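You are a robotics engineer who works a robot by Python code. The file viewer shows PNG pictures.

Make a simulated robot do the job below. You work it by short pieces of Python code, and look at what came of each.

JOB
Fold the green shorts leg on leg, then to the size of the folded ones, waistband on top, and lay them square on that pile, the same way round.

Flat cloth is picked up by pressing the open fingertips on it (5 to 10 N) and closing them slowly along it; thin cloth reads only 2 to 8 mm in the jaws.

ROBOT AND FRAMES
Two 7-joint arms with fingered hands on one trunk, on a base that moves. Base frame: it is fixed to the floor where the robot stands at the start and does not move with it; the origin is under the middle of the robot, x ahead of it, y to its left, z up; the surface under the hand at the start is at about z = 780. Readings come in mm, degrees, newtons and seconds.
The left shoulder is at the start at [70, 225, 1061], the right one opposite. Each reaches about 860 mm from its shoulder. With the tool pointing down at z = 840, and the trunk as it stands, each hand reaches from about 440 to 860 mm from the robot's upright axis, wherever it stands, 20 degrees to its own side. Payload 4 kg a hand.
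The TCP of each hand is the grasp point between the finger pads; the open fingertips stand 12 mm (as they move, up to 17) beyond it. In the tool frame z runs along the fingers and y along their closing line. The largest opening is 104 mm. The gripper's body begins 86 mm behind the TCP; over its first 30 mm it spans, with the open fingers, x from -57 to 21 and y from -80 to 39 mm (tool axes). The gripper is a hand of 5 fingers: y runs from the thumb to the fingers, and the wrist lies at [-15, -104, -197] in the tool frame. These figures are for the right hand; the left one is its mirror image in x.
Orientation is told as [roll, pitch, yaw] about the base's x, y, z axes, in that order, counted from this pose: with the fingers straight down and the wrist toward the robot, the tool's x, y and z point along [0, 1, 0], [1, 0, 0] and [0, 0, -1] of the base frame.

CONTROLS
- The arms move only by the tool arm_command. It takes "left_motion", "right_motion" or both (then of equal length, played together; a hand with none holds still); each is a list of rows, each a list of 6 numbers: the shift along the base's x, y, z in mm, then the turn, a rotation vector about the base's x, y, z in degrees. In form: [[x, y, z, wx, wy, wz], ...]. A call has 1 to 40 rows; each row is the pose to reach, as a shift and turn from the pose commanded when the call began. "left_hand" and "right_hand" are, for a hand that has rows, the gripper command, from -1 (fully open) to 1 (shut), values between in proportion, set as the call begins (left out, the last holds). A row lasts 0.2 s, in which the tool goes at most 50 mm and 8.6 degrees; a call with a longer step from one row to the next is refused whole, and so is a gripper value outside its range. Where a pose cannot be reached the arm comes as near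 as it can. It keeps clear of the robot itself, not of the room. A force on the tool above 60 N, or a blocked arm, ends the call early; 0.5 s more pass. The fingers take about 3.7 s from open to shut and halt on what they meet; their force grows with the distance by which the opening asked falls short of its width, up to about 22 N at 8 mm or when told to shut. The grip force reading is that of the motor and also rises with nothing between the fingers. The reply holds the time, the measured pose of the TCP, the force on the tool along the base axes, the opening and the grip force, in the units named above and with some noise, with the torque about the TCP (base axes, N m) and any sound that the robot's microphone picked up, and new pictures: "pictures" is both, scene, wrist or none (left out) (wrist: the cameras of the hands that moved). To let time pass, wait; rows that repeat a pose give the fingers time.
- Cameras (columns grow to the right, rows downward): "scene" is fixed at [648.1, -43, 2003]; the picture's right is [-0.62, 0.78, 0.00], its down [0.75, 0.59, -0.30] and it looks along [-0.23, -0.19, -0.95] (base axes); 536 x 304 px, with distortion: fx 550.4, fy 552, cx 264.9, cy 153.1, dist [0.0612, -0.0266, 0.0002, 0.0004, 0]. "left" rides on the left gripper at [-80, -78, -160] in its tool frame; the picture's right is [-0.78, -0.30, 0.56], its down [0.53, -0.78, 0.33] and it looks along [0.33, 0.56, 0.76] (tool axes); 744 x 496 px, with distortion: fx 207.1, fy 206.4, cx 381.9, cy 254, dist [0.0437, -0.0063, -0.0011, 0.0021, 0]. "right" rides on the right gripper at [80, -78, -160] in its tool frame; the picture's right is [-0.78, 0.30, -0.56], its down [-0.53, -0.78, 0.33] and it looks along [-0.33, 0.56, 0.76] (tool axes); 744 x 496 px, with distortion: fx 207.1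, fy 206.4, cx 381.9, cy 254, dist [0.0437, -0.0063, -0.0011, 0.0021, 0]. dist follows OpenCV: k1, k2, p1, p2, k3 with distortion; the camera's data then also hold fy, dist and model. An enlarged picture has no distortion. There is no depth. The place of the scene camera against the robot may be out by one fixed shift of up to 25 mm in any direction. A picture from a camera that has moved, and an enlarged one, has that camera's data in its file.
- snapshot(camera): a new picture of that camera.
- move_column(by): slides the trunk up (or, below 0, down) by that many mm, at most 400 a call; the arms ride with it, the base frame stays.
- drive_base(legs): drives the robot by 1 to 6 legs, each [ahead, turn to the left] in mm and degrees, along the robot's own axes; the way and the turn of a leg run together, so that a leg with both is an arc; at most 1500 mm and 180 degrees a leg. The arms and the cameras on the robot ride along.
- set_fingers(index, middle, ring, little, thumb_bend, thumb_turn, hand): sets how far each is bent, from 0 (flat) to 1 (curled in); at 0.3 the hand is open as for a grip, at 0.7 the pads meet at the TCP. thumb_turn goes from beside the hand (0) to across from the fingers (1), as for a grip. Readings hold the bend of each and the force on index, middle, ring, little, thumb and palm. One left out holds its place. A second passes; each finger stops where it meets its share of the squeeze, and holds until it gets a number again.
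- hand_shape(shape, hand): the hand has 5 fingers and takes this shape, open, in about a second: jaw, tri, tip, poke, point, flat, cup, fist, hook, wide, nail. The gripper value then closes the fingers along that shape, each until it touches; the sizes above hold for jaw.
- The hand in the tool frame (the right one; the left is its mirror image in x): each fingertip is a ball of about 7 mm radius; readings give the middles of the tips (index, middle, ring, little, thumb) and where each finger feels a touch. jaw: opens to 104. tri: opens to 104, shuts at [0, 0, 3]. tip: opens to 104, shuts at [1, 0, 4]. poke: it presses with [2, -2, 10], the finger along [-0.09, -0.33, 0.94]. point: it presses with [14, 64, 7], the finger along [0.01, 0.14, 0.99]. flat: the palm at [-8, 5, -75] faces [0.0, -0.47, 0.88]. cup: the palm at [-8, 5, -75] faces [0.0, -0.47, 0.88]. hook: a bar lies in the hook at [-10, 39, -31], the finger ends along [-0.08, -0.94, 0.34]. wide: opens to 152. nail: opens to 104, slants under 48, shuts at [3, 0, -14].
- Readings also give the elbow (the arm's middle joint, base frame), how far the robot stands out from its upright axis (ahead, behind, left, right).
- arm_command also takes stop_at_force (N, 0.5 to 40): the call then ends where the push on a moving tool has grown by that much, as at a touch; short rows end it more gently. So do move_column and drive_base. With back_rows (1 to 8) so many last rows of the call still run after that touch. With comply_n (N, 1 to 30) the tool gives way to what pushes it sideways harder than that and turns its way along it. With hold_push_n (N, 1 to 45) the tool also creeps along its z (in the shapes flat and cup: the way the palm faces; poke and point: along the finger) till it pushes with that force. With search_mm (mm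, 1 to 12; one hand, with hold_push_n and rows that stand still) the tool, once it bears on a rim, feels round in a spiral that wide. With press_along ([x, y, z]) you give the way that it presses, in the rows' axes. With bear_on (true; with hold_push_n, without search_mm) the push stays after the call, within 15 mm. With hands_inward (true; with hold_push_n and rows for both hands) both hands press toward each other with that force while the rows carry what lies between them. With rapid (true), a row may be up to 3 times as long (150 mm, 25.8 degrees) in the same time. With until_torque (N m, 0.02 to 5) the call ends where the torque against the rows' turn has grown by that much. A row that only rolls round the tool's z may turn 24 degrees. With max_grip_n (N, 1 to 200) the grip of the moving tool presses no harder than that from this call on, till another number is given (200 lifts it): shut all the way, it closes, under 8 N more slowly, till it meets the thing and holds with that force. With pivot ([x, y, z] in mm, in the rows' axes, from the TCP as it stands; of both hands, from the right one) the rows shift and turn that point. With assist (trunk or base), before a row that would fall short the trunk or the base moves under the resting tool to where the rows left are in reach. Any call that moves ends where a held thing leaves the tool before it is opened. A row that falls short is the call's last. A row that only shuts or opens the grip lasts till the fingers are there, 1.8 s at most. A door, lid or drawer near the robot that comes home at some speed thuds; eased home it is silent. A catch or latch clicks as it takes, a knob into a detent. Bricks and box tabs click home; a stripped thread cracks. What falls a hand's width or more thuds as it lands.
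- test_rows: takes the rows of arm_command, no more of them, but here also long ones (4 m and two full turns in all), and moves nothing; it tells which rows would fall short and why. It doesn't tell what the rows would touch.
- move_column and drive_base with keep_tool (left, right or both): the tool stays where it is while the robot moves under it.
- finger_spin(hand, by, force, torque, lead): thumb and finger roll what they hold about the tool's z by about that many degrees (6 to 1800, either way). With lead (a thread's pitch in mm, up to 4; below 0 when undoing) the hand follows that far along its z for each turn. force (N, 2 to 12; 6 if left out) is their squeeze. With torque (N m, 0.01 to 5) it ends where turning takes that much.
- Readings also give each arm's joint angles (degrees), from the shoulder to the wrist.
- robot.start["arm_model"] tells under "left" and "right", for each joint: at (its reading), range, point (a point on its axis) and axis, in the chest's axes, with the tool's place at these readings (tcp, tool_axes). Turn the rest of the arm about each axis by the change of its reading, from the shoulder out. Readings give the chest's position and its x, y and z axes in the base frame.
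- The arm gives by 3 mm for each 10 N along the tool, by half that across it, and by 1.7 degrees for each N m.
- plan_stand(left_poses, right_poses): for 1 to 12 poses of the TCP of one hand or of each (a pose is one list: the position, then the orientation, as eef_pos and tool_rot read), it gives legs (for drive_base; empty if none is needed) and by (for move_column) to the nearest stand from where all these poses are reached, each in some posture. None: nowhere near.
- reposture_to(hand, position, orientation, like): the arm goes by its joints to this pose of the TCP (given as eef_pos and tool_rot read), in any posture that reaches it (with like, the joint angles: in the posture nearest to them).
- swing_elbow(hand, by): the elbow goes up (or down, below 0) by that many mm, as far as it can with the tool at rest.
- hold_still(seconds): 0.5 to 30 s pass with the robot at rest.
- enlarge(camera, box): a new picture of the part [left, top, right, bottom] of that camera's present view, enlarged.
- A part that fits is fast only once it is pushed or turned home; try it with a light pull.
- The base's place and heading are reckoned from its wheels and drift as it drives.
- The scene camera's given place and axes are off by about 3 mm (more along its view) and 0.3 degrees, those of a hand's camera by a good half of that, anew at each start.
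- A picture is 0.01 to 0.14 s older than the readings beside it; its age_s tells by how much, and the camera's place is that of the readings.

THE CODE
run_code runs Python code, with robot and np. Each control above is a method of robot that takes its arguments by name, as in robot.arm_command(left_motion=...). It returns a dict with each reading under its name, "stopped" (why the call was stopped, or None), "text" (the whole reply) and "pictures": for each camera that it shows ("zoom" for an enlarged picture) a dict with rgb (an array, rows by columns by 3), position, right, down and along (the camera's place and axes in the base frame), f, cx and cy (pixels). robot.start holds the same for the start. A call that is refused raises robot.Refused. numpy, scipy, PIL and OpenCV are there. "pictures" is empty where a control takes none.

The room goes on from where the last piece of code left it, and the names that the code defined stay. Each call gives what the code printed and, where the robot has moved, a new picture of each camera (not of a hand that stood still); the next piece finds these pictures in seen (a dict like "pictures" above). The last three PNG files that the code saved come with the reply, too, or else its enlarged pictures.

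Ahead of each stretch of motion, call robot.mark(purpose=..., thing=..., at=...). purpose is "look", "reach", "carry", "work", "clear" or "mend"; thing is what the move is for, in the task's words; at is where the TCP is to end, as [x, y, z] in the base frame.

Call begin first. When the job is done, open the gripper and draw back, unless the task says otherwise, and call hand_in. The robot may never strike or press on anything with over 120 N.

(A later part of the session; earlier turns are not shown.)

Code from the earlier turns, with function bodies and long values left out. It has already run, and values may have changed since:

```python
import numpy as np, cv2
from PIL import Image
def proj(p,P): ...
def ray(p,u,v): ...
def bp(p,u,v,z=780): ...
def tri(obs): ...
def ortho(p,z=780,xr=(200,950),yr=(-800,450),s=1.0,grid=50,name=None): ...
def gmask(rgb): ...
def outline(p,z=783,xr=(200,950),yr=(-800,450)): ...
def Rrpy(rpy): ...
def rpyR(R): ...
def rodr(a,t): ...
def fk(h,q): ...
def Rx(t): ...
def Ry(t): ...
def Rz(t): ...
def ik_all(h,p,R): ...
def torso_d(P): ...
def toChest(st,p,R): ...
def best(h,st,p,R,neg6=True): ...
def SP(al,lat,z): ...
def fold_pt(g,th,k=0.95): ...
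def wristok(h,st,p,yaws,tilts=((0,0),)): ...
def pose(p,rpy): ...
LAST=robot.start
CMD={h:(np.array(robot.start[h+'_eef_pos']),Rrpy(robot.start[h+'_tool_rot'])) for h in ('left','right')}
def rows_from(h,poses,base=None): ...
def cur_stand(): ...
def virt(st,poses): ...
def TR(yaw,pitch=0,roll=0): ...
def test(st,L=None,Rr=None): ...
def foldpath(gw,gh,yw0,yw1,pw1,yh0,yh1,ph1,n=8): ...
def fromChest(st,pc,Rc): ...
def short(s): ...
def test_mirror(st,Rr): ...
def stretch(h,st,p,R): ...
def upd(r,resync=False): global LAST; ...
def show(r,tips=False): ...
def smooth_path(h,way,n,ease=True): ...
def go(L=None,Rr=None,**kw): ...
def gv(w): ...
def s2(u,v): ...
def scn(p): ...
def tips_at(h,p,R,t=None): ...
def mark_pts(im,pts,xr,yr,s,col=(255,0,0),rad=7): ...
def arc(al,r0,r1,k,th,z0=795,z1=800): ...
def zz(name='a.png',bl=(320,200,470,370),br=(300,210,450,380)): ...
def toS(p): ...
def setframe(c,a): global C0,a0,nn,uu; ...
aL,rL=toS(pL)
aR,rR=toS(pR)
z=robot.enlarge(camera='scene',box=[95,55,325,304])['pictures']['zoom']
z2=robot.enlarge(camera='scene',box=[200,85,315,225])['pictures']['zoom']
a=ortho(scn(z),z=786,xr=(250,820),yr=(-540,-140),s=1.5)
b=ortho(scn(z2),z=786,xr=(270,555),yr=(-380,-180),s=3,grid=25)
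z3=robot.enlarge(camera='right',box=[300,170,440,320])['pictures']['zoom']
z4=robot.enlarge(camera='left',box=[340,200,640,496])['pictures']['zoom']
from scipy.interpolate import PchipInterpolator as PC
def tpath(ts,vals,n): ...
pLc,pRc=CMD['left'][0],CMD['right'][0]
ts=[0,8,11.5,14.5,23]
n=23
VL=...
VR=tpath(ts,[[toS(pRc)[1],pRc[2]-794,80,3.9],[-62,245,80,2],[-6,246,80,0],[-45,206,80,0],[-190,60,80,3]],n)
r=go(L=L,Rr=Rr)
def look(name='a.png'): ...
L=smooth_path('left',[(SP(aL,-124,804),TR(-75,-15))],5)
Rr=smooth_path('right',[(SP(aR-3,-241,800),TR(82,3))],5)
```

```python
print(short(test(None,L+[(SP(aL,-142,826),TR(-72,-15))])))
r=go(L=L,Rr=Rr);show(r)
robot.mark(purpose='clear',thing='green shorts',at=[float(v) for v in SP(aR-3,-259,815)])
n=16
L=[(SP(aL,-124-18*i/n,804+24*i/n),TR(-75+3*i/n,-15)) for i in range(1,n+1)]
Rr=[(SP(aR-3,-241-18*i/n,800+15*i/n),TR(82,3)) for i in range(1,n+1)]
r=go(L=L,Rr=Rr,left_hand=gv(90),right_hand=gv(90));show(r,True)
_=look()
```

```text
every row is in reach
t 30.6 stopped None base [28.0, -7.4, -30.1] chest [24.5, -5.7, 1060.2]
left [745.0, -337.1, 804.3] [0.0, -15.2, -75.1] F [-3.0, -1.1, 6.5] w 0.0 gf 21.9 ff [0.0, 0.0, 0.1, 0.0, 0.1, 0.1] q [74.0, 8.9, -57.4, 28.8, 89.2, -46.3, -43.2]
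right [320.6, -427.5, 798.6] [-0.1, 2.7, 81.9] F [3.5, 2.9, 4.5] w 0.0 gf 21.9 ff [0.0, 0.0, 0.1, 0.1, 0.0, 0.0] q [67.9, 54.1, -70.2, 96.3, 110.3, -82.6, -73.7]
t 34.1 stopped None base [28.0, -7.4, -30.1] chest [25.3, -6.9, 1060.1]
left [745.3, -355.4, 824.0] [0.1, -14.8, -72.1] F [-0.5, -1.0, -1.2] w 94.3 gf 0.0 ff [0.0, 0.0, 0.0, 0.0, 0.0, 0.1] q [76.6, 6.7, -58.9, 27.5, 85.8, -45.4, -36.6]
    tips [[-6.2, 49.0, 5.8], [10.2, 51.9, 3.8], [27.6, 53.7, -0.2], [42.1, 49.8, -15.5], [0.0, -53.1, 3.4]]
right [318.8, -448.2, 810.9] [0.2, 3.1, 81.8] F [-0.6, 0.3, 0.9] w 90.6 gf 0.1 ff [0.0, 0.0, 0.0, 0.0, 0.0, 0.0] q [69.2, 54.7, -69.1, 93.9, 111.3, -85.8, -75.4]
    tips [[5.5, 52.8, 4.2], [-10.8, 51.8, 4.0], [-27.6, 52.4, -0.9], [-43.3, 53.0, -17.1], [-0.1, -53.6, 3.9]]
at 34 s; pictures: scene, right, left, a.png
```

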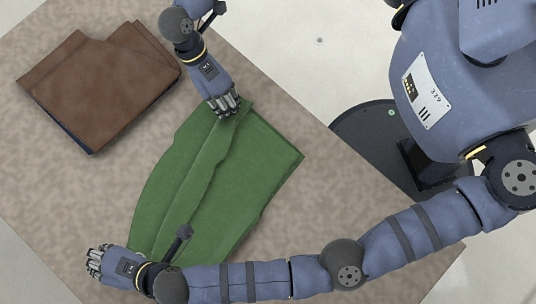

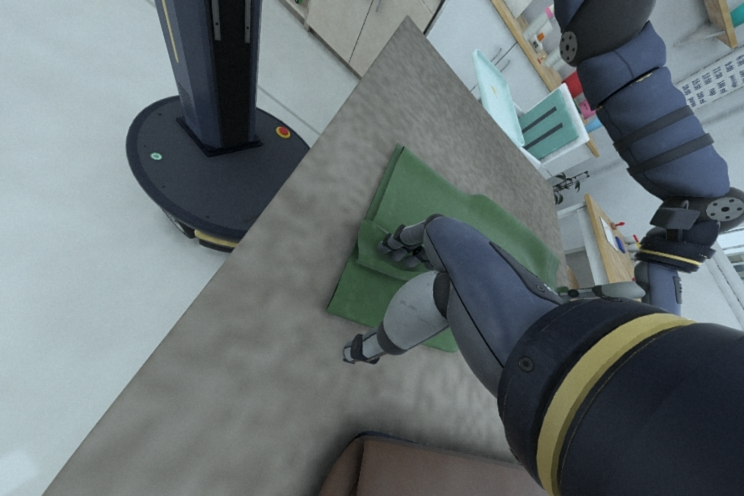

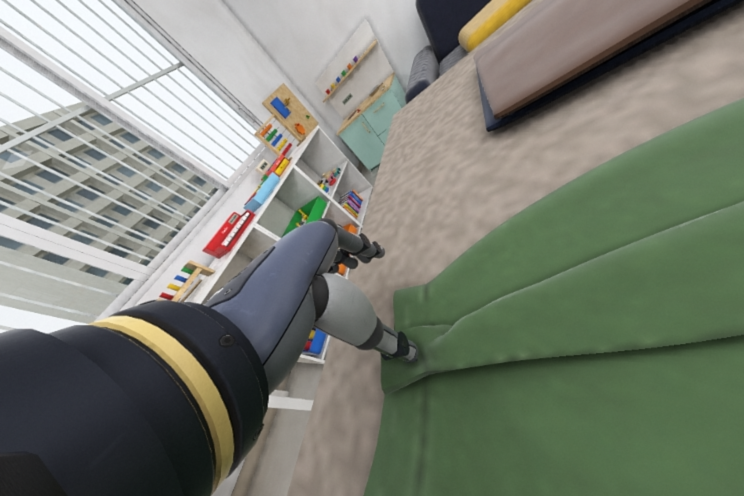

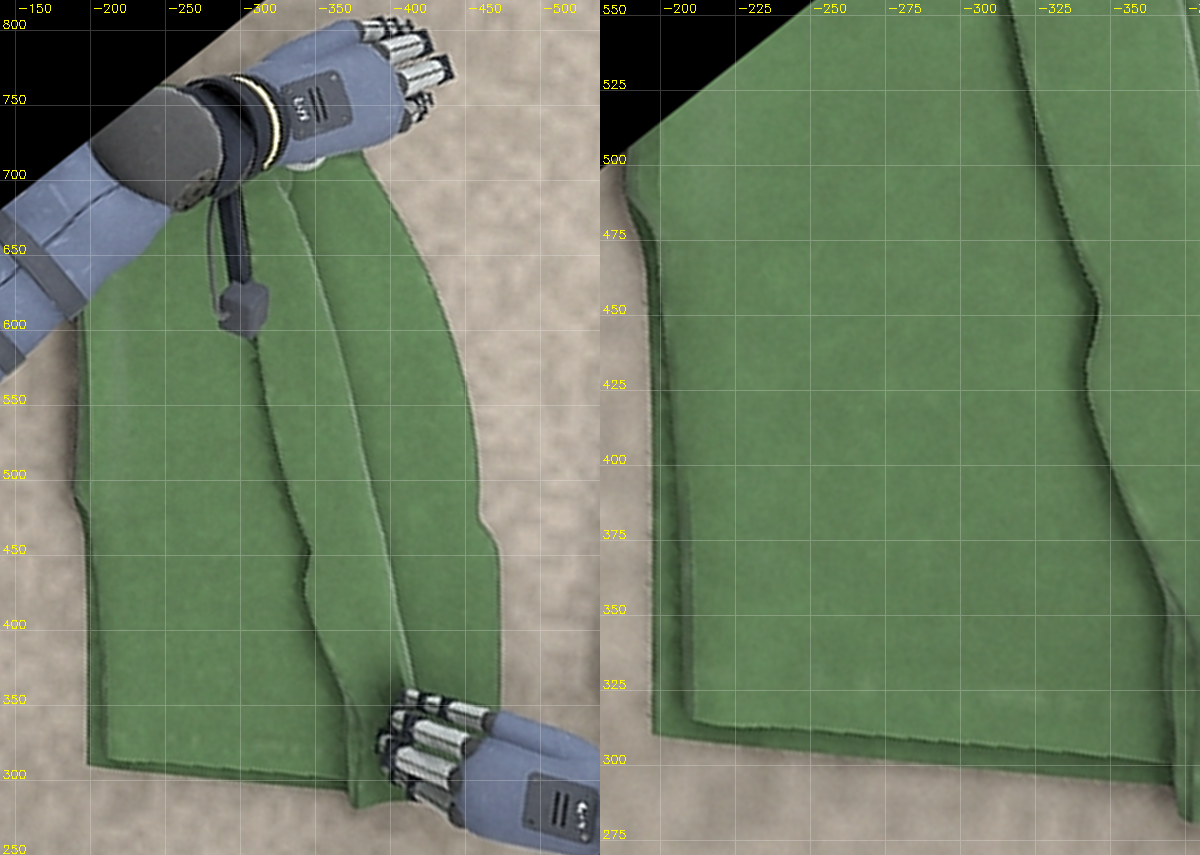

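```python
a=robot.enlarge(camera='left',box=[350,270,530,420])['pictures']['zoom'];b=robot.enlarge(camera='right',box=[315,195,465,335])['pictures']['zoom']
Image.fromarray(np.hstack([a['rgb'],b['rgb']])).save('a.png')
ZL,ZR=a,b
sl=seen['left'];sr=seen['right']
xr,yr=(560,820),(-460,-180);a=mark_pts(ortho(sl,z=788,xr=xr,yr=yr,s=2.5,grid=25),tips_at('left',*CMD['left']),xr,yr,2.5)
xr,yr=(240,500),(-520,-240);b=mark_pts(ortho(sr,z=788,xr=xr,yr=yr,s=2.5,grid=25),tips_at('right',*CMD['right']),xr,yr,2.5)
Image.fromarray(np.hstack([a,b])).save('b.png')
for h in ('left','right'): print(tips_at(h,np.array(LAST[h+'_eef_pos']),Rrpy(LAST[h+'_tool_rot'])).round(0))
z=robot.enlarge(camera='scene',box=[165,85,275,185])['pictures']['zoom'];Image.fromarray(cv2.resize(z['rgb'],None,fx=2,fy=2,interpolation=cv2.INTER_CUBIC)).save('c.png')
```

```text
[[ 754. -404.  831.]
 [ 771. -401.  834.]
 [ 788. -396.  838.]
 [ 799. -385.  852.]
 [ 730. -307.  807.]]
[[ 321. -395.  804.]
 [ 337. -399.  804.]
 [ 354. -400.  809.]
 [ 369. -401.  825.]
 [ 311. -501.  810.]]
at 34 s; pictures: a.png, b.png, c.png
```

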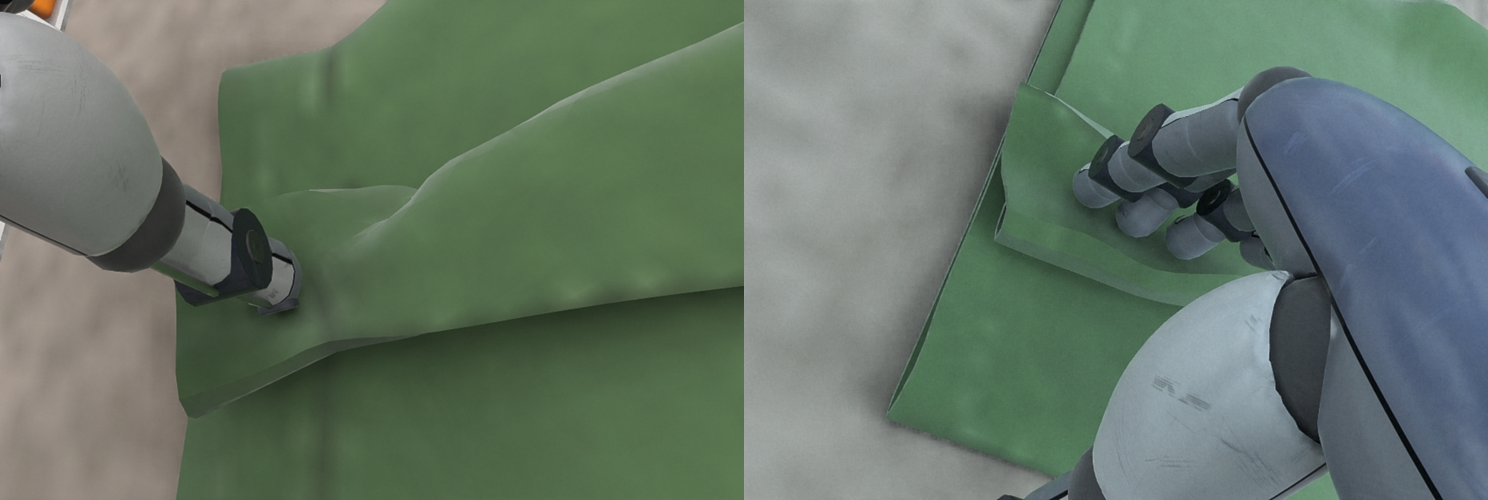

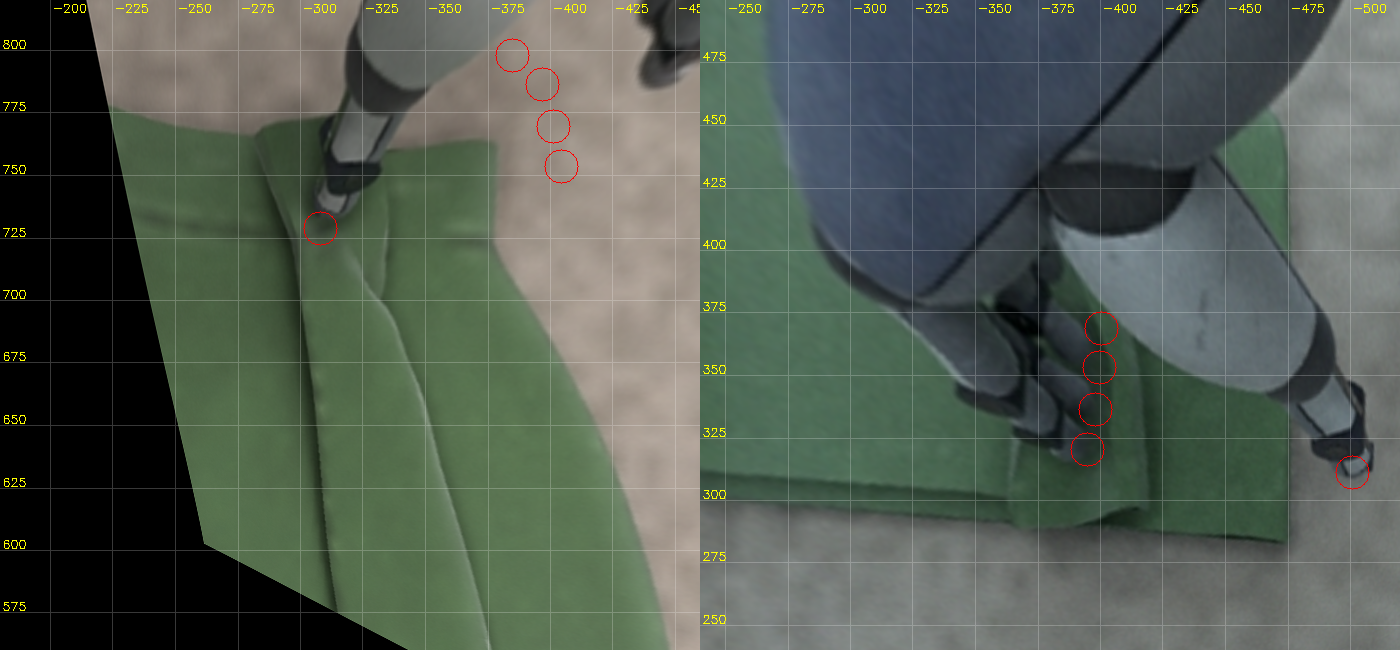

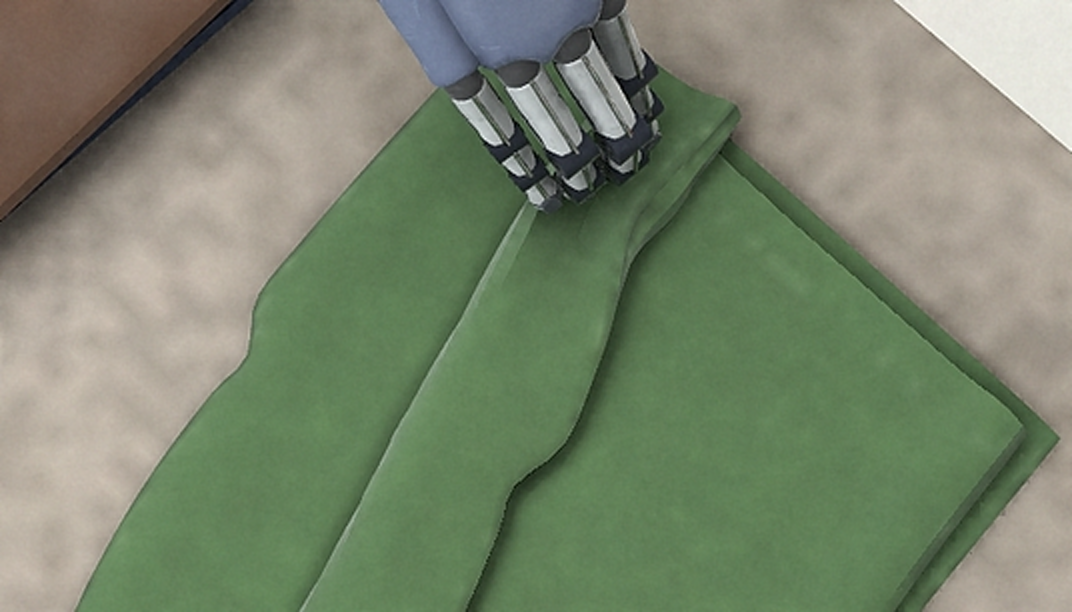

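```python
tL=np.array(LAST['left_fingertips'])[4];tR=np.array(LAST['right_fingertips'])[:2].mean(0)
def tipposes(t,pts,Rs): return [(np.array(p,float)-R@t,R) for p,R in zip(pts,Rs)]
p0L=CMD['left'][0]+CMD['left'][1]@tL;p0R=CMD['right'][0]+CMD['right'][1]@tR;print(p0L,p0R)
ts=[0,3,8,12];n=12
VL=tpath(ts,[np.r_[p0L,-72,-15],[728,-330,803,-69,-21],[722,-385,801,-63,-31],[700,-395,850,-60,-31]],n)
VR=tpath(ts,[np.r_[p0R,82,3],[328,-420,802,82,14],[325,-478,800,82,22],[332,-490,860,80,22]],n)
L=tipposes(tL,VL[:,:3],[TR(v[3],v[4]) for v in VL]);Rr=tipposes(tR,VR[:,:3],[TR(v[3],v[4]) for v in VR])
print(short(test(None,L,Rr)))
print([tips_at('right',*x)[4].round(0).tolist() for x in Rr])
# lowest point of left thumb knuckle and body
print([round(float((p+R@np.array([0,-80,-86.]))[2])) for p,R in L])
```

```text
[ 728.43830689 -308.18849874  810.9725609 ] [ 328.18142662 -396.5416526   808.1684484 ]
every row is in reach
[[311.0, -507.0, 819.0], [311.0, -514.0, 824.0], [311.0, -521.0, 828.0], [311.0, -531.0, 831.0], [310.0, -544.0, 835.0], [310.0, -557.0, 837.0], [309.0, -568.0, 839.0], [309.0, -575.0, 840.0], [309.0, -579.0, 845.0], [310.0, -583.0, 859.0], [311.0, -585.0, 878.0], [312.0, -586.0, 900.0]]
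[885, 880, 877, 874, 870, 867, 865, 864, 868, 879, 895, 913]
at 34 s; pictures: scene
```

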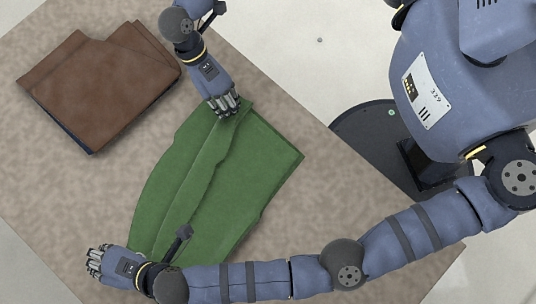

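```python
upd(LAST,True)
p0L=CMD['left'][0]+CMD['left'][1]@tL;p0R=CMD['right'][0]+CMD['right'][1]@tR;print(p0L,p0R)
VL=tpath(ts,[np.r_[p0L,-72,-15],[728,-330,802,-69,-21],[722,-385,800,-63,-31],[700,-395,850,-60,-31]],n)
VR=tpath(ts,[np.r_[p0R,82,3],[328,-420,801,82,14],[325,-478,799,82,22],[332,-490,860,80,22]],n)
L=tipposes(tL,VL[:,:3],[TR(v[3],v[4]) for v in VL]);Rr=tipposes(tR,VR[:,:3],[TR(v[3],v[4]) for v in VR])
robot.mark(purpose='mend',thing='green shorts, stroke the turned-back edge flat',at=[float(v) for v in Rr[-1][0]])
r=go(L=L,Rr=Rr);show(r)
_=look()
```

```text
[ 729.79341748 -307.37138956  807.14863574] [ 328.82560793 -397.10632601  803.96846598]
t 37.0 stopped None base [28.0, -7.4, -30.1] chest [25.4, -6.8, 1060.6]
left [721.6, -432.6, 880.5] [0.0, -31.4, -60.2] F [0.0, -2.5, 0.0] w 94.6 gf 0.1 ff [0.1, 0.0, 0.0, 0.0, 0.1, 0.2] q [75.1, 7.4, -67.3, 45.3, 56.2, -25.6, 9.4]
right [321.7, -535.4, 884.4] [-0.1, 21.7, 80.5] F [0.5, -0.5, -1.0] w 90.6 gf 0.1 ff [0.1, 0.0, 0.0, 0.0, 0.0, 0.1] q [82.4, 53.2, -70.9, 88.5, 100.0, -98.9, -73.9]
at 37 s; pictures: scene, right, left, a.png
```

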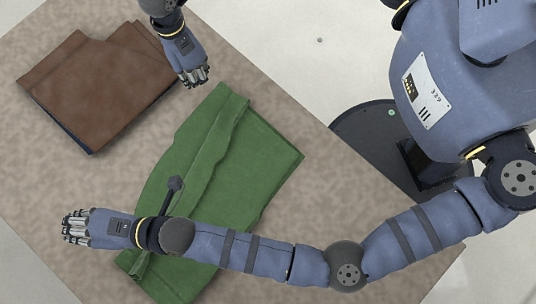

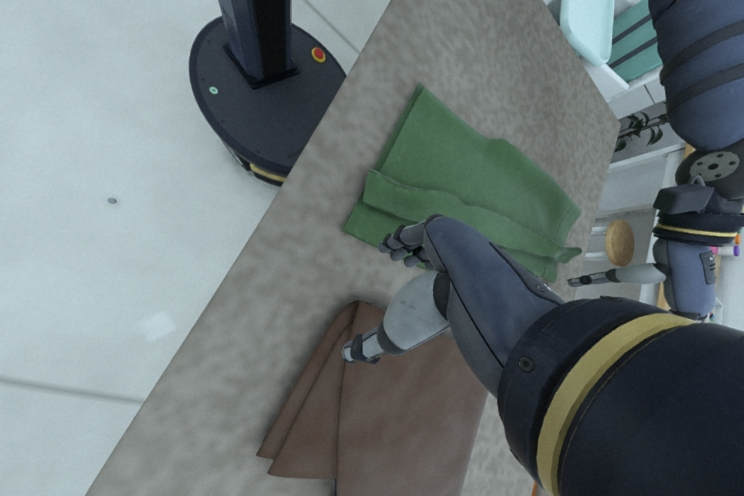

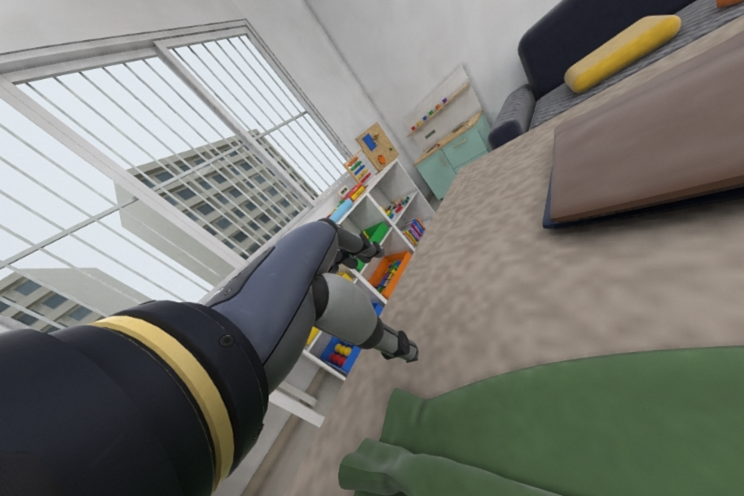

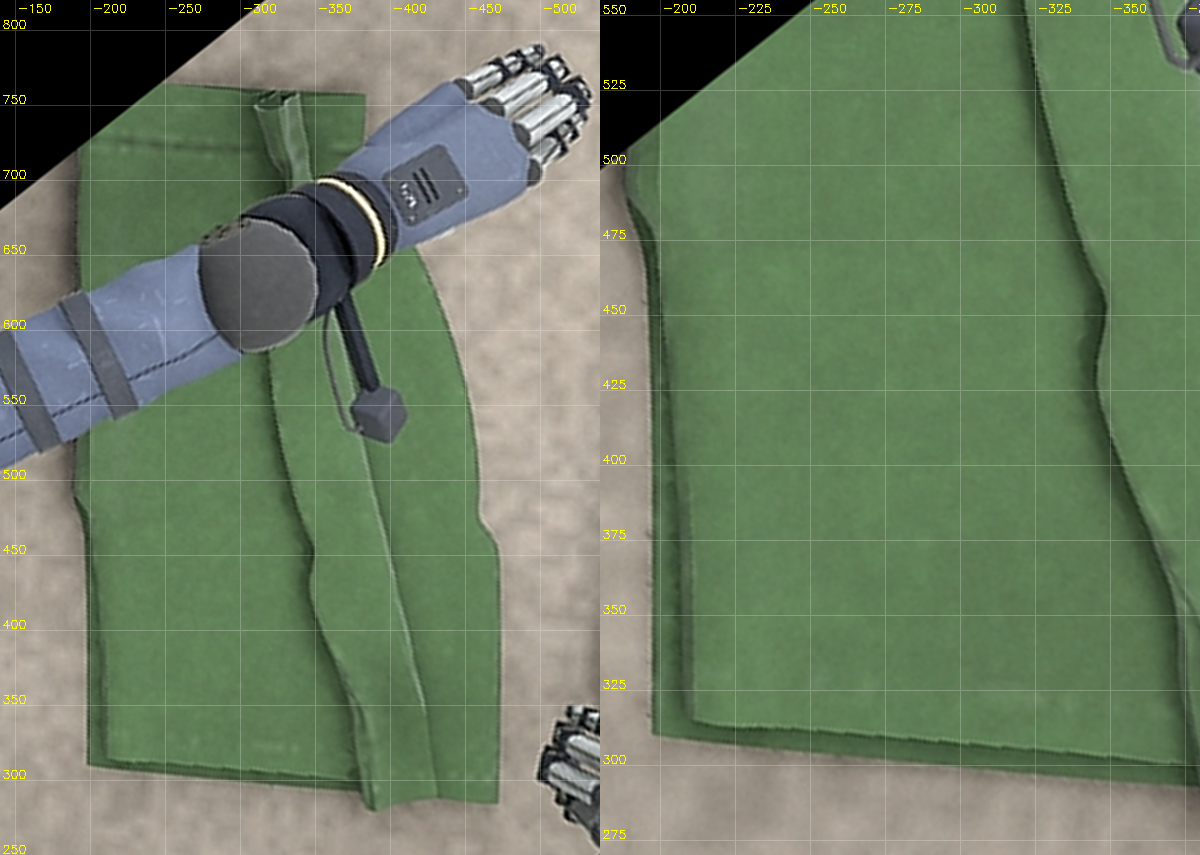

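```python
a=robot.enlarge(camera='left',box=[310,370,580,496])['pictures']['zoom'];b=robot.enlarge(camera='right',box=[335,140,475,260])['pictures']['zoom']
b2=robot.enlarge(camera='right',box=[470,180,600,290])['pictures']['zoom']
Image.fromarray(np.vstack([np.hstack([a['rgb'],b['rgb']]),np.hstack([b2['rgb'],np.zeros_like(b2['rgb'])])])).save('a.png')
c=robot.enlarge(camera='scene',box=[165,75,275,185])['pictures']['zoom'];d=robot.enlarge(camera='scene',box=[100,225,190,304])['pictures']['zoom']
Image.fromarray(cv2.resize(c['rgb'],None,fx=2,fy=2,interpolation=cv2.INTER_CUBIC)).save('b.png')
Image.fromarray(cv2.resize(d['rgb'],None,fx=2,fy=2,interpolation=cv2.INTER_CUBIC)).save('c.png')
print(a['rgb'].shape,b['rgb'].shape)
```

```text
(500, 744, 3) (500, 744, 3)
at 37 s; pictures: a.png, b.png, c.png
```

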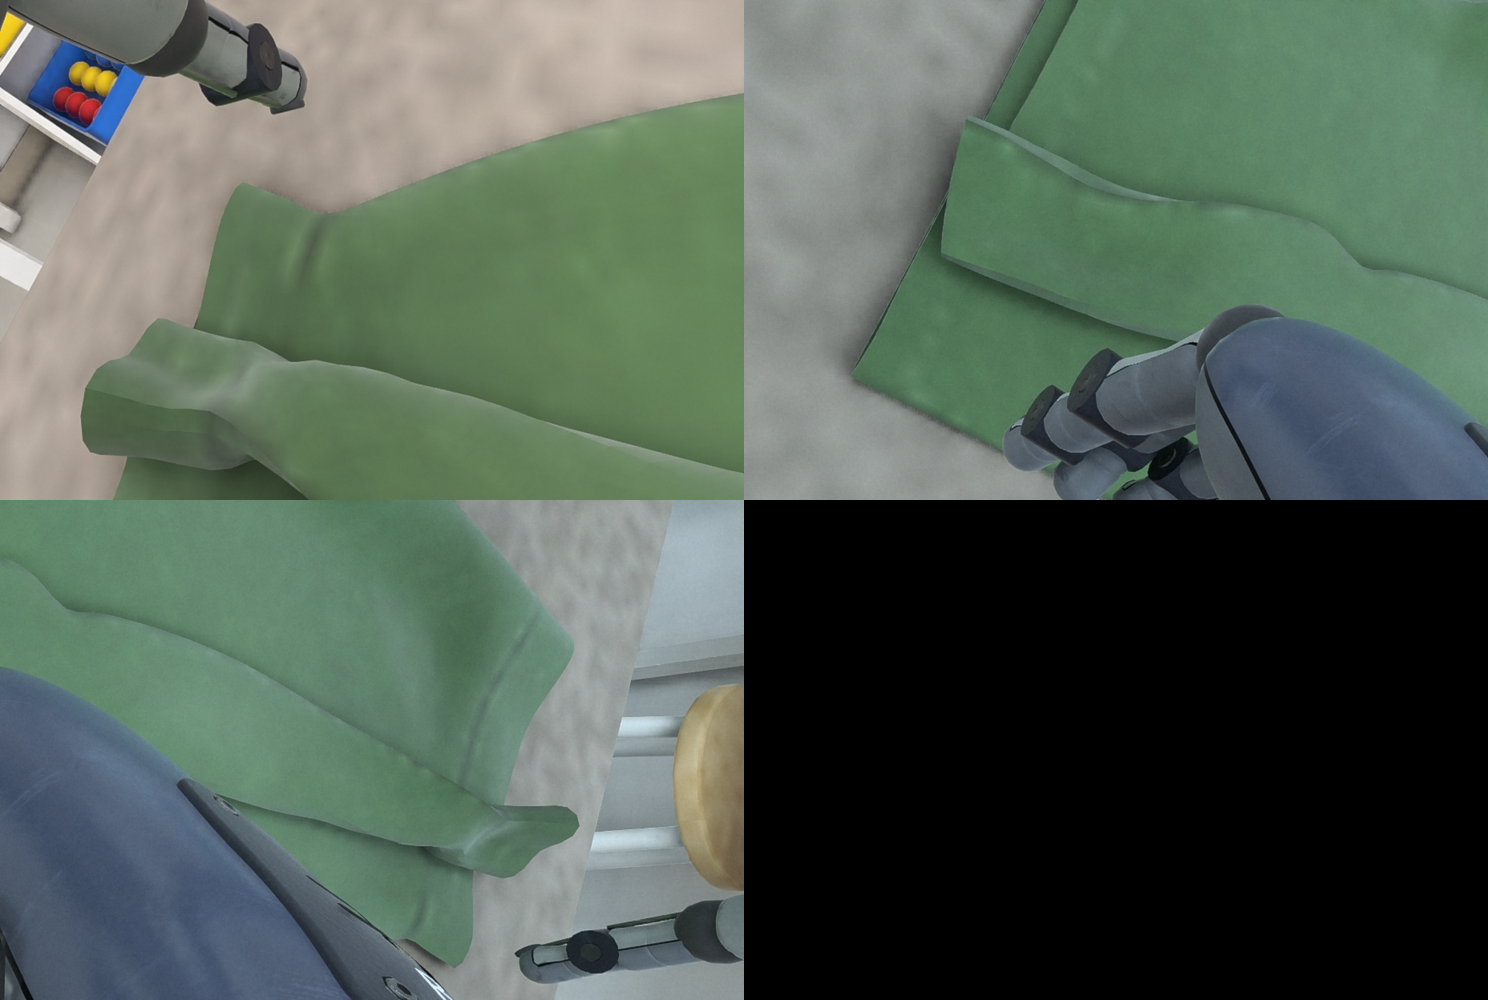

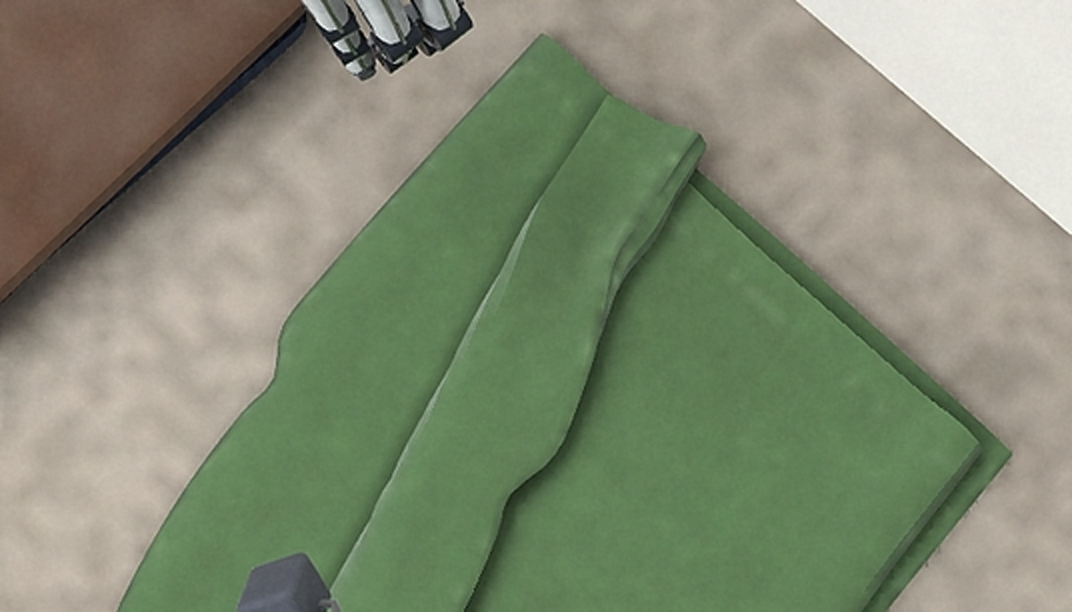

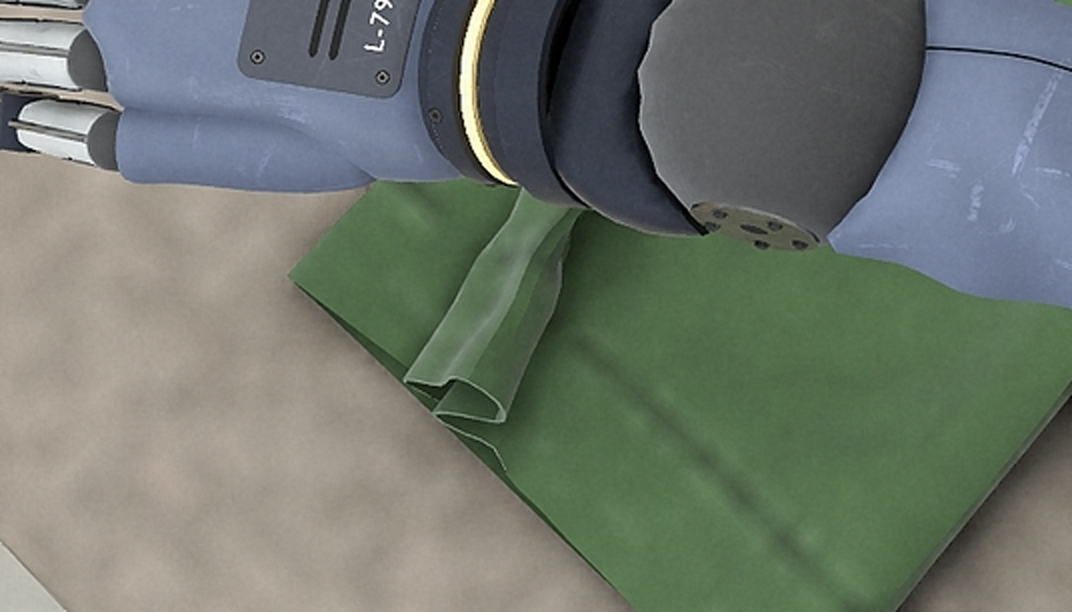

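```python
cs=scn(c);ds=scn(d)
h2=lambda p,u,v:(p,(u-.5)/2,(v-.5)/2)
print('bottom hem corner',tri([h2(cs,542,34),(b,853-744,376)]))
print('lip crease at hem',tri([h2(cs,608,95),(b,942-744,254)]))
print('lip corner',tri([h2(cs,703,143),(b,968-744,119)]))
print('lip notch',tri([h2(cs,510,493),(b,1365-744,267)]))
print('top inner hem',tri([h2(cs,977,441),(seen['right'],424,88)]))
print('bottom inner hem',tri([h2(cs,1011,454),(seen['right'],421,83)]))
print('waist corner bottom',tri([h2(ds,289,275),(a,241,183)]))
print('waist lip top',tri([(b2,577,822-500),(a,86,388)]),tri([h2(ds,500,405),(a,86,388)]))
print('waist lip crease',tri([h2(ds,405,380),(a,160,319)]))
xr,yr=(250,800),(-500,-160)
i1=ortho(seen['right'],z=792,xr=xr,yr=yr,s=1.6);i2=ortho(scn(robot.enlarge(camera='scene',box=[95,55,325,304])['pictures']['zoom']),z=792,xr=xr,yr=yr,s=1.6)
Image.fromarray(np.hstack([i1,i2])).save('a.png')
```

```text
bottom hem corner (array([ 284.7, -473.6,  780.6]), array([1.6, 1.6]))
lip crease at hem (array([ 293.5, -428. ,  795.2]), array([1.3, 1.3]))
lip corner (array([ 284.9, -382.3,  794.3]), array([0.8, 0.8]))
lip notch (array([ 454.7, -346.6,  797.4]), array([0.7, 0.7]))
top inner hem (array([ 316.3, -211.8,  787.7]), array([0.9, 0.9]))
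bottom inner hem (array([ 310.4, -198.6,  779.6]), array([1.6, 1.6]))
waist corner bottom (array([ 756.9, -381. ,  792.6]), array([0.5, 0.5]))
waist lip top (array([ 745.5, -313.2,  829.4]), array([3.5, 3.5])) (array([ 746.6, -309.2,  828.2]), array([6.8, 6.8]))
waist lip crease (array([ 757.5, -334.2,  804.9]), array([1.5, 1.5]))
at 37 s; pictures: a.png
```

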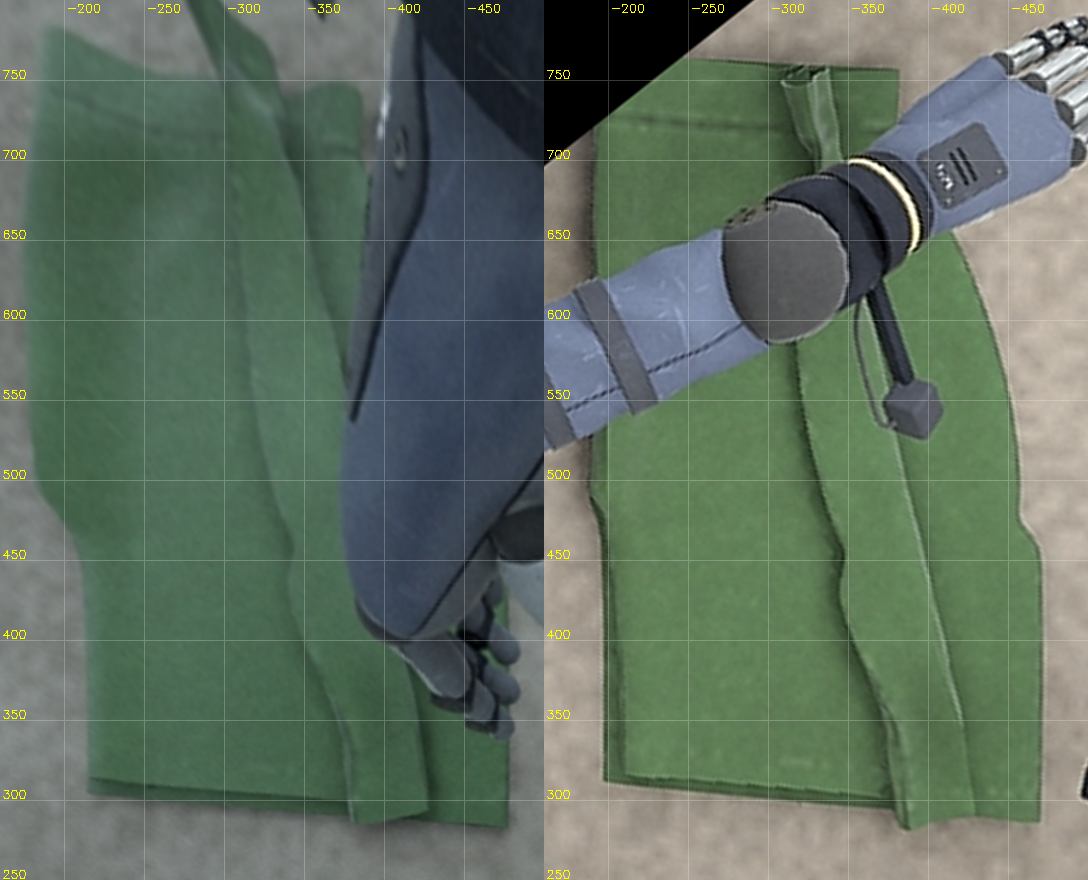

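```python
upd(LAST,True)
tR=np.array(LAST['right_fingertips'])[:2].mean(0);tL=np.array(LAST['left_fingertips'])[4]
p0L=CMD['left'][0]+CMD['left'][1]@tL;p0R=CMD['right'][0]+CMD['right'][1]@tR
ts=[0,5,8,9,13,17,21,25];n=25
VL=tpath(ts,[np.r_[p0L,-60.2,-31.4],[694,-280,835,-70,-20],[692,-272,799,-72,-18],[691,-277,796.5,-72,-18],[680,-320,796,-72,-18],[660,-375,801,-70,-22],[640,-428,799,-68,-27],[630,-440,860,-64,-27]],n)
VR=tpath(ts,[np.r_[p0R,80.5,21.7],[425,-328,835,84,16],[428,-316,798,86,15],[428,-321,795.5,86,15],[422,-365,795,86,15],[407,-422,801,84,19],[390,-480,798,82,22],[385,-492,865,80,22]],n)
L=tipposes(tL,VL[:,:3],[TR(v[3],v[4]) for v in VL]);Rr=tipposes(tR,VR[:,:3],[TR(v[3],v[4]) for v in VR])
print(short(test(None,L,Rr)))
for X in (L,Rr): print(np.linalg.norm(np.diff([p for p,_ in X],axis=0),axis=1).max())
print([tips_at('right',*x)[4].round(0).tolist() for x in Rr[14:]])
print(tips_at('right',*Rr[10]).round(0))
```

```text
every row is in reach
28.26571855251443
48.710960273555635
[[404.0, -493.0, 828.0], [399.0, -507.0, 833.0], [394.0, -521.0, 836.0], [389.0, -537.0, 837.0], [383.0, -553.0, 838.0], [378.0, -568.0, 838.0], [374.0, -577.0, 838.0], [371.0, -581.0, 844.0], [369.0, -585.0, 859.0], [367.0, -587.0, 880.0], [365.0, -588.0, 905.0]]
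[[ 418. -339.  795.]
 [ 434. -341.  795.]
 [ 451. -340.  800.]
 [ 467. -337.  815.]
 [ 416. -442.  823.]]
at 37 s; pictures: scene
```

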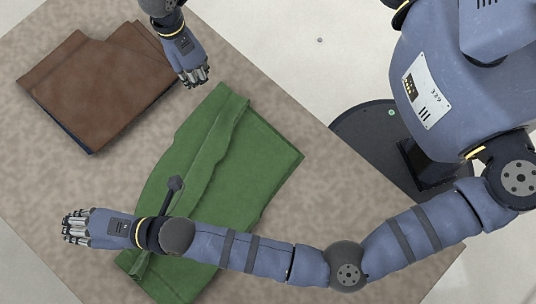

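```python
robot.mark(purpose='mend',thing='green shorts, turn the side edge of the top leg out flat',at=[float(v) for v in Rr[-1][0]])
r=go(L=L[:13],Rr=Rr[:13]);show(r)
for h in ('left','right'): print(tips_at(h,np.array(LAST[h+'_eef_pos']),Rrpy(LAST[h+'_tool_rot'])).round(0).tolist())
a,b=zz(bl=(330,250,530,430),br=(310,170,490,330))
```

```text
Traceback (most recent call last):
  File "code35", line 3, in <module>
    r=go(L=L[:13],Rr=Rr[:13]);show(r)
  File "code15", line 30, in go
    r=robot.arm_command(**a,**kw);upd(r)
Refused: row 1 steps farther than a row can; nothing moved
at 37 s; pictures: scene
```

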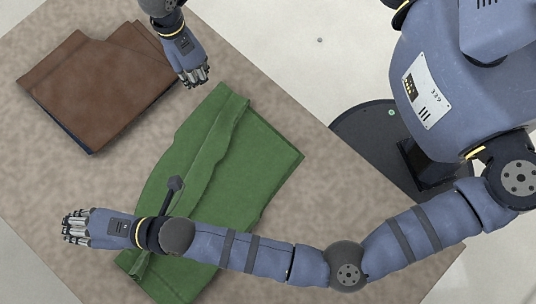

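```python
def tpath(ts,vals,n):
    from scipy.interpolate import CubicHermiteSpline
    vals=np.array(vals,float);pc=PC(ts,vals);dd=pc.derivative()(ts);dd[0]*=0.3;dd[-1]*=0.3
    return CubicHermiteSpline(ts,vals,dd)(np.arange(1,n+1)*ts[-1]/n)
ts=[0,7,10,11,15,19,23,27];n=27
VL=tpath(ts,[np.r_[p0L,-60.2,-31.4],[694,-280,835,-70,-20],[692,-272,799,-72,-18],[691,-277,796.5,-72,-18],[680,-320,796,-72,-18],[660,-375,801,-70,-22],[640,-428,799,-68,-27],[630,-440,860,-64,-27]],n)
VR=tpath(ts,[np.r_[p0R,80.5,21.7],[425,-328,835,84,16],[428,-316,798,86,15],[428,-321,795.5,86,15],[422,-365,795,86,15],[407,-422,801,84,19],[390,-480,798,82,22],[385,-492,865,80,22]],n)
L=tipposes(tL,VL[:,:3],[TR(v[3],v[4]) for v in VL]);Rr=tipposes(tR,VR[:,:3],[TR(v[3],v[4]) for v in VR])
r=go(L=L[:15],Rr=Rr[:15]);show(r)
for h in ('left','right'): print(tips_at(h,np.array(LAST[h+'_eef_pos']),Rrpy(LAST[h+'_tool_rot'])).round(0).tolist())
a,b=zz(bl=(330,250,530,430),br=(310,170,490,330))
```

```text
t 40.4 stopped None base [28.0, -7.4, -30.1] chest [25.3, -6.9, 1060.6]
left [694.7, -367.8, 816.7] [0.0, -17.8, -71.8] F [0.9, -0.6, -1.2] w 94.6 gf 0.0 ff [0.1, 0.0, 0.0, 0.0, 0.0, 0.0] q [71.9, 15.2, -67.5, 51.9, 77.3, -38.5, -14.4]
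right [414.8, -414.4, 812.1] [0.0, 15.3, 85.7] F [0.2, 1.0, 0.3] w 90.6 gf 0.1 ff [0.0, 0.0, 0.0, 0.0, 0.1, 0.0] q [76.9, 35.1, -74.8, 82.3, 98.8, -88.5, -69.9]
[[703.0, -416.0, 827.0], [720.0, -413.0, 829.0], [737.0, -408.0, 833.0], [748.0, -397.0, 848.0], [679.0, -321.0, 797.0]]
[[413.0, -364.0, 794.0], [429.0, -366.0, 795.0], [446.0, -366.0, 799.0], [462.0, -362.0, 815.0], [411.0, -467.0, 822.0]]
at 40 s; pictures: scene, right, left, a.png
```

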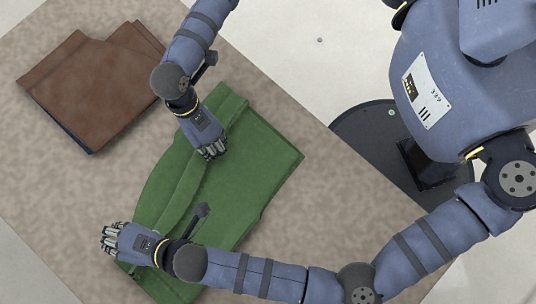

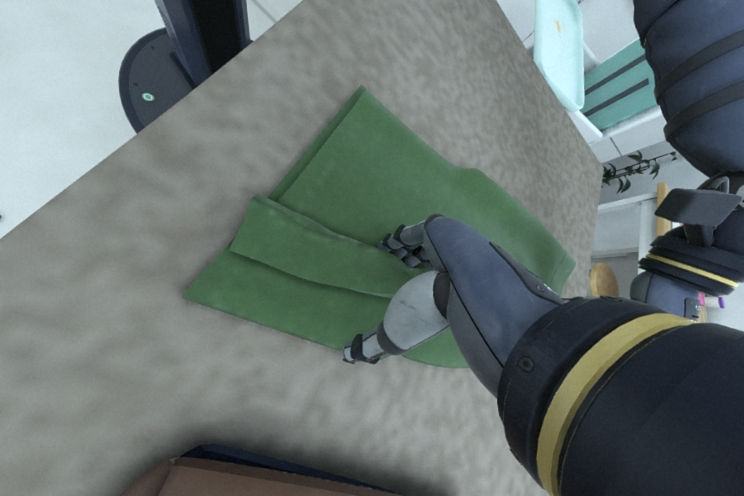

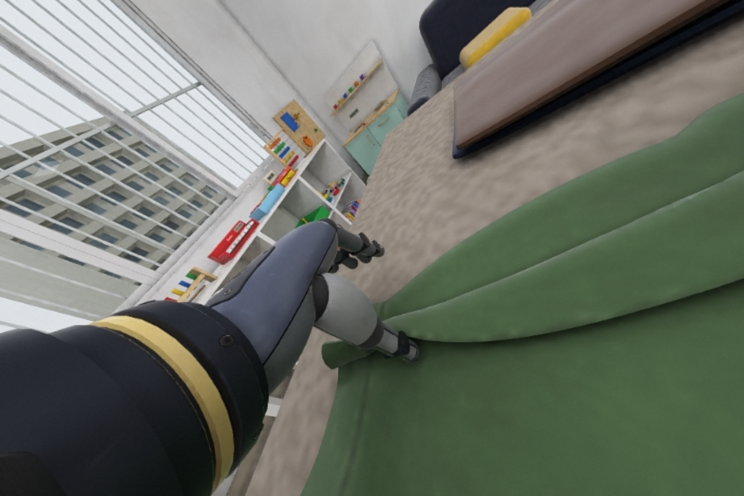

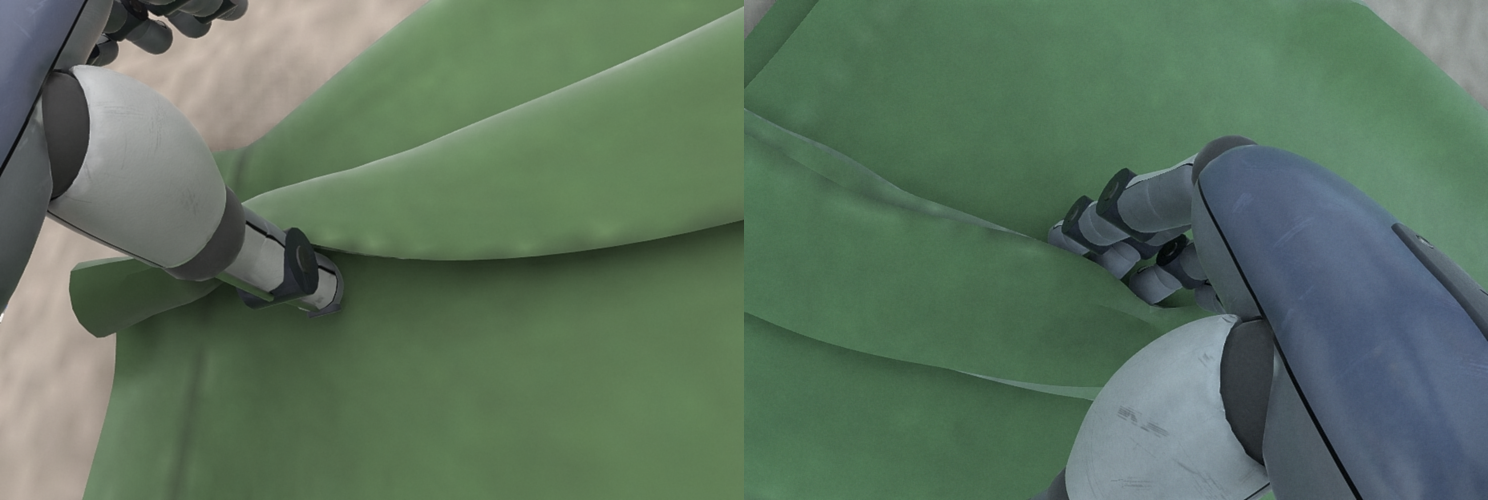

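```python
ts=[0,5,10,14];n=14
VL2=tpath(ts,[VL[14],[664,-375,797,-70,-22],[645,-432,797,-68,-28],[632,-445,860,-64,-28]],n)
VR2=tpath(ts,[VR[14],[410,-425,795.5,84,19],[396,-488,795.5,82,22],[390,-500,865,80,22]],n)
L=tipposes(tL,VL2[:,:3],[TR(v[3],v[4]) for v in VL2]);Rr=tipposes(tR,VR2[:,:3],[TR(v[3],v[4]) for v in VR2])
print(short(test(None,L,Rr)));print([tips_at('right',*x)[4].round(0).tolist() for x in Rr[6:]])
r=go(L=L,Rr=Rr);show(r)
_=look()
```

```text
every row is in reach
[[390.0, -552.0, 833.0], [386.0, -566.0, 834.0], [383.0, -577.0, 835.0], [380.0, -585.0, 835.0], [377.0, -589.0, 845.0], [374.0, -593.0, 866.0], [372.0, -595.0, 890.0], [370.0, -596.0, 905.0]]
t 44.0 stopped None base [28.0, -7.4, -30.1] chest [25.2, -7.0, 1060.7]
left [651.5, -486.4, 888.8] [0.0, -27.8, -63.9] F [-0.3, -2.6, 0.7] w 94.6 gf 0.1 ff [0.1, 0.0, 0.0, 0.0, 0.0, 0.0] q [78.1, 0.3, -71.4, 45.0, 53.8, -30.5, 16.2]
right [378.3, -545.9, 887.6] [-0.1, 22.2, 79.6] F [1.2, 0.1, -0.7] w 90.2 gf 0.1 ff [0.0, 0.0, 0.0, 0.0, 0.1, 0.0] q [85.4, 43.1, -73.0, 73.9, 97.5, -99.4, -77.5]
at 44 s; pictures: scene, right, left, a.png
```

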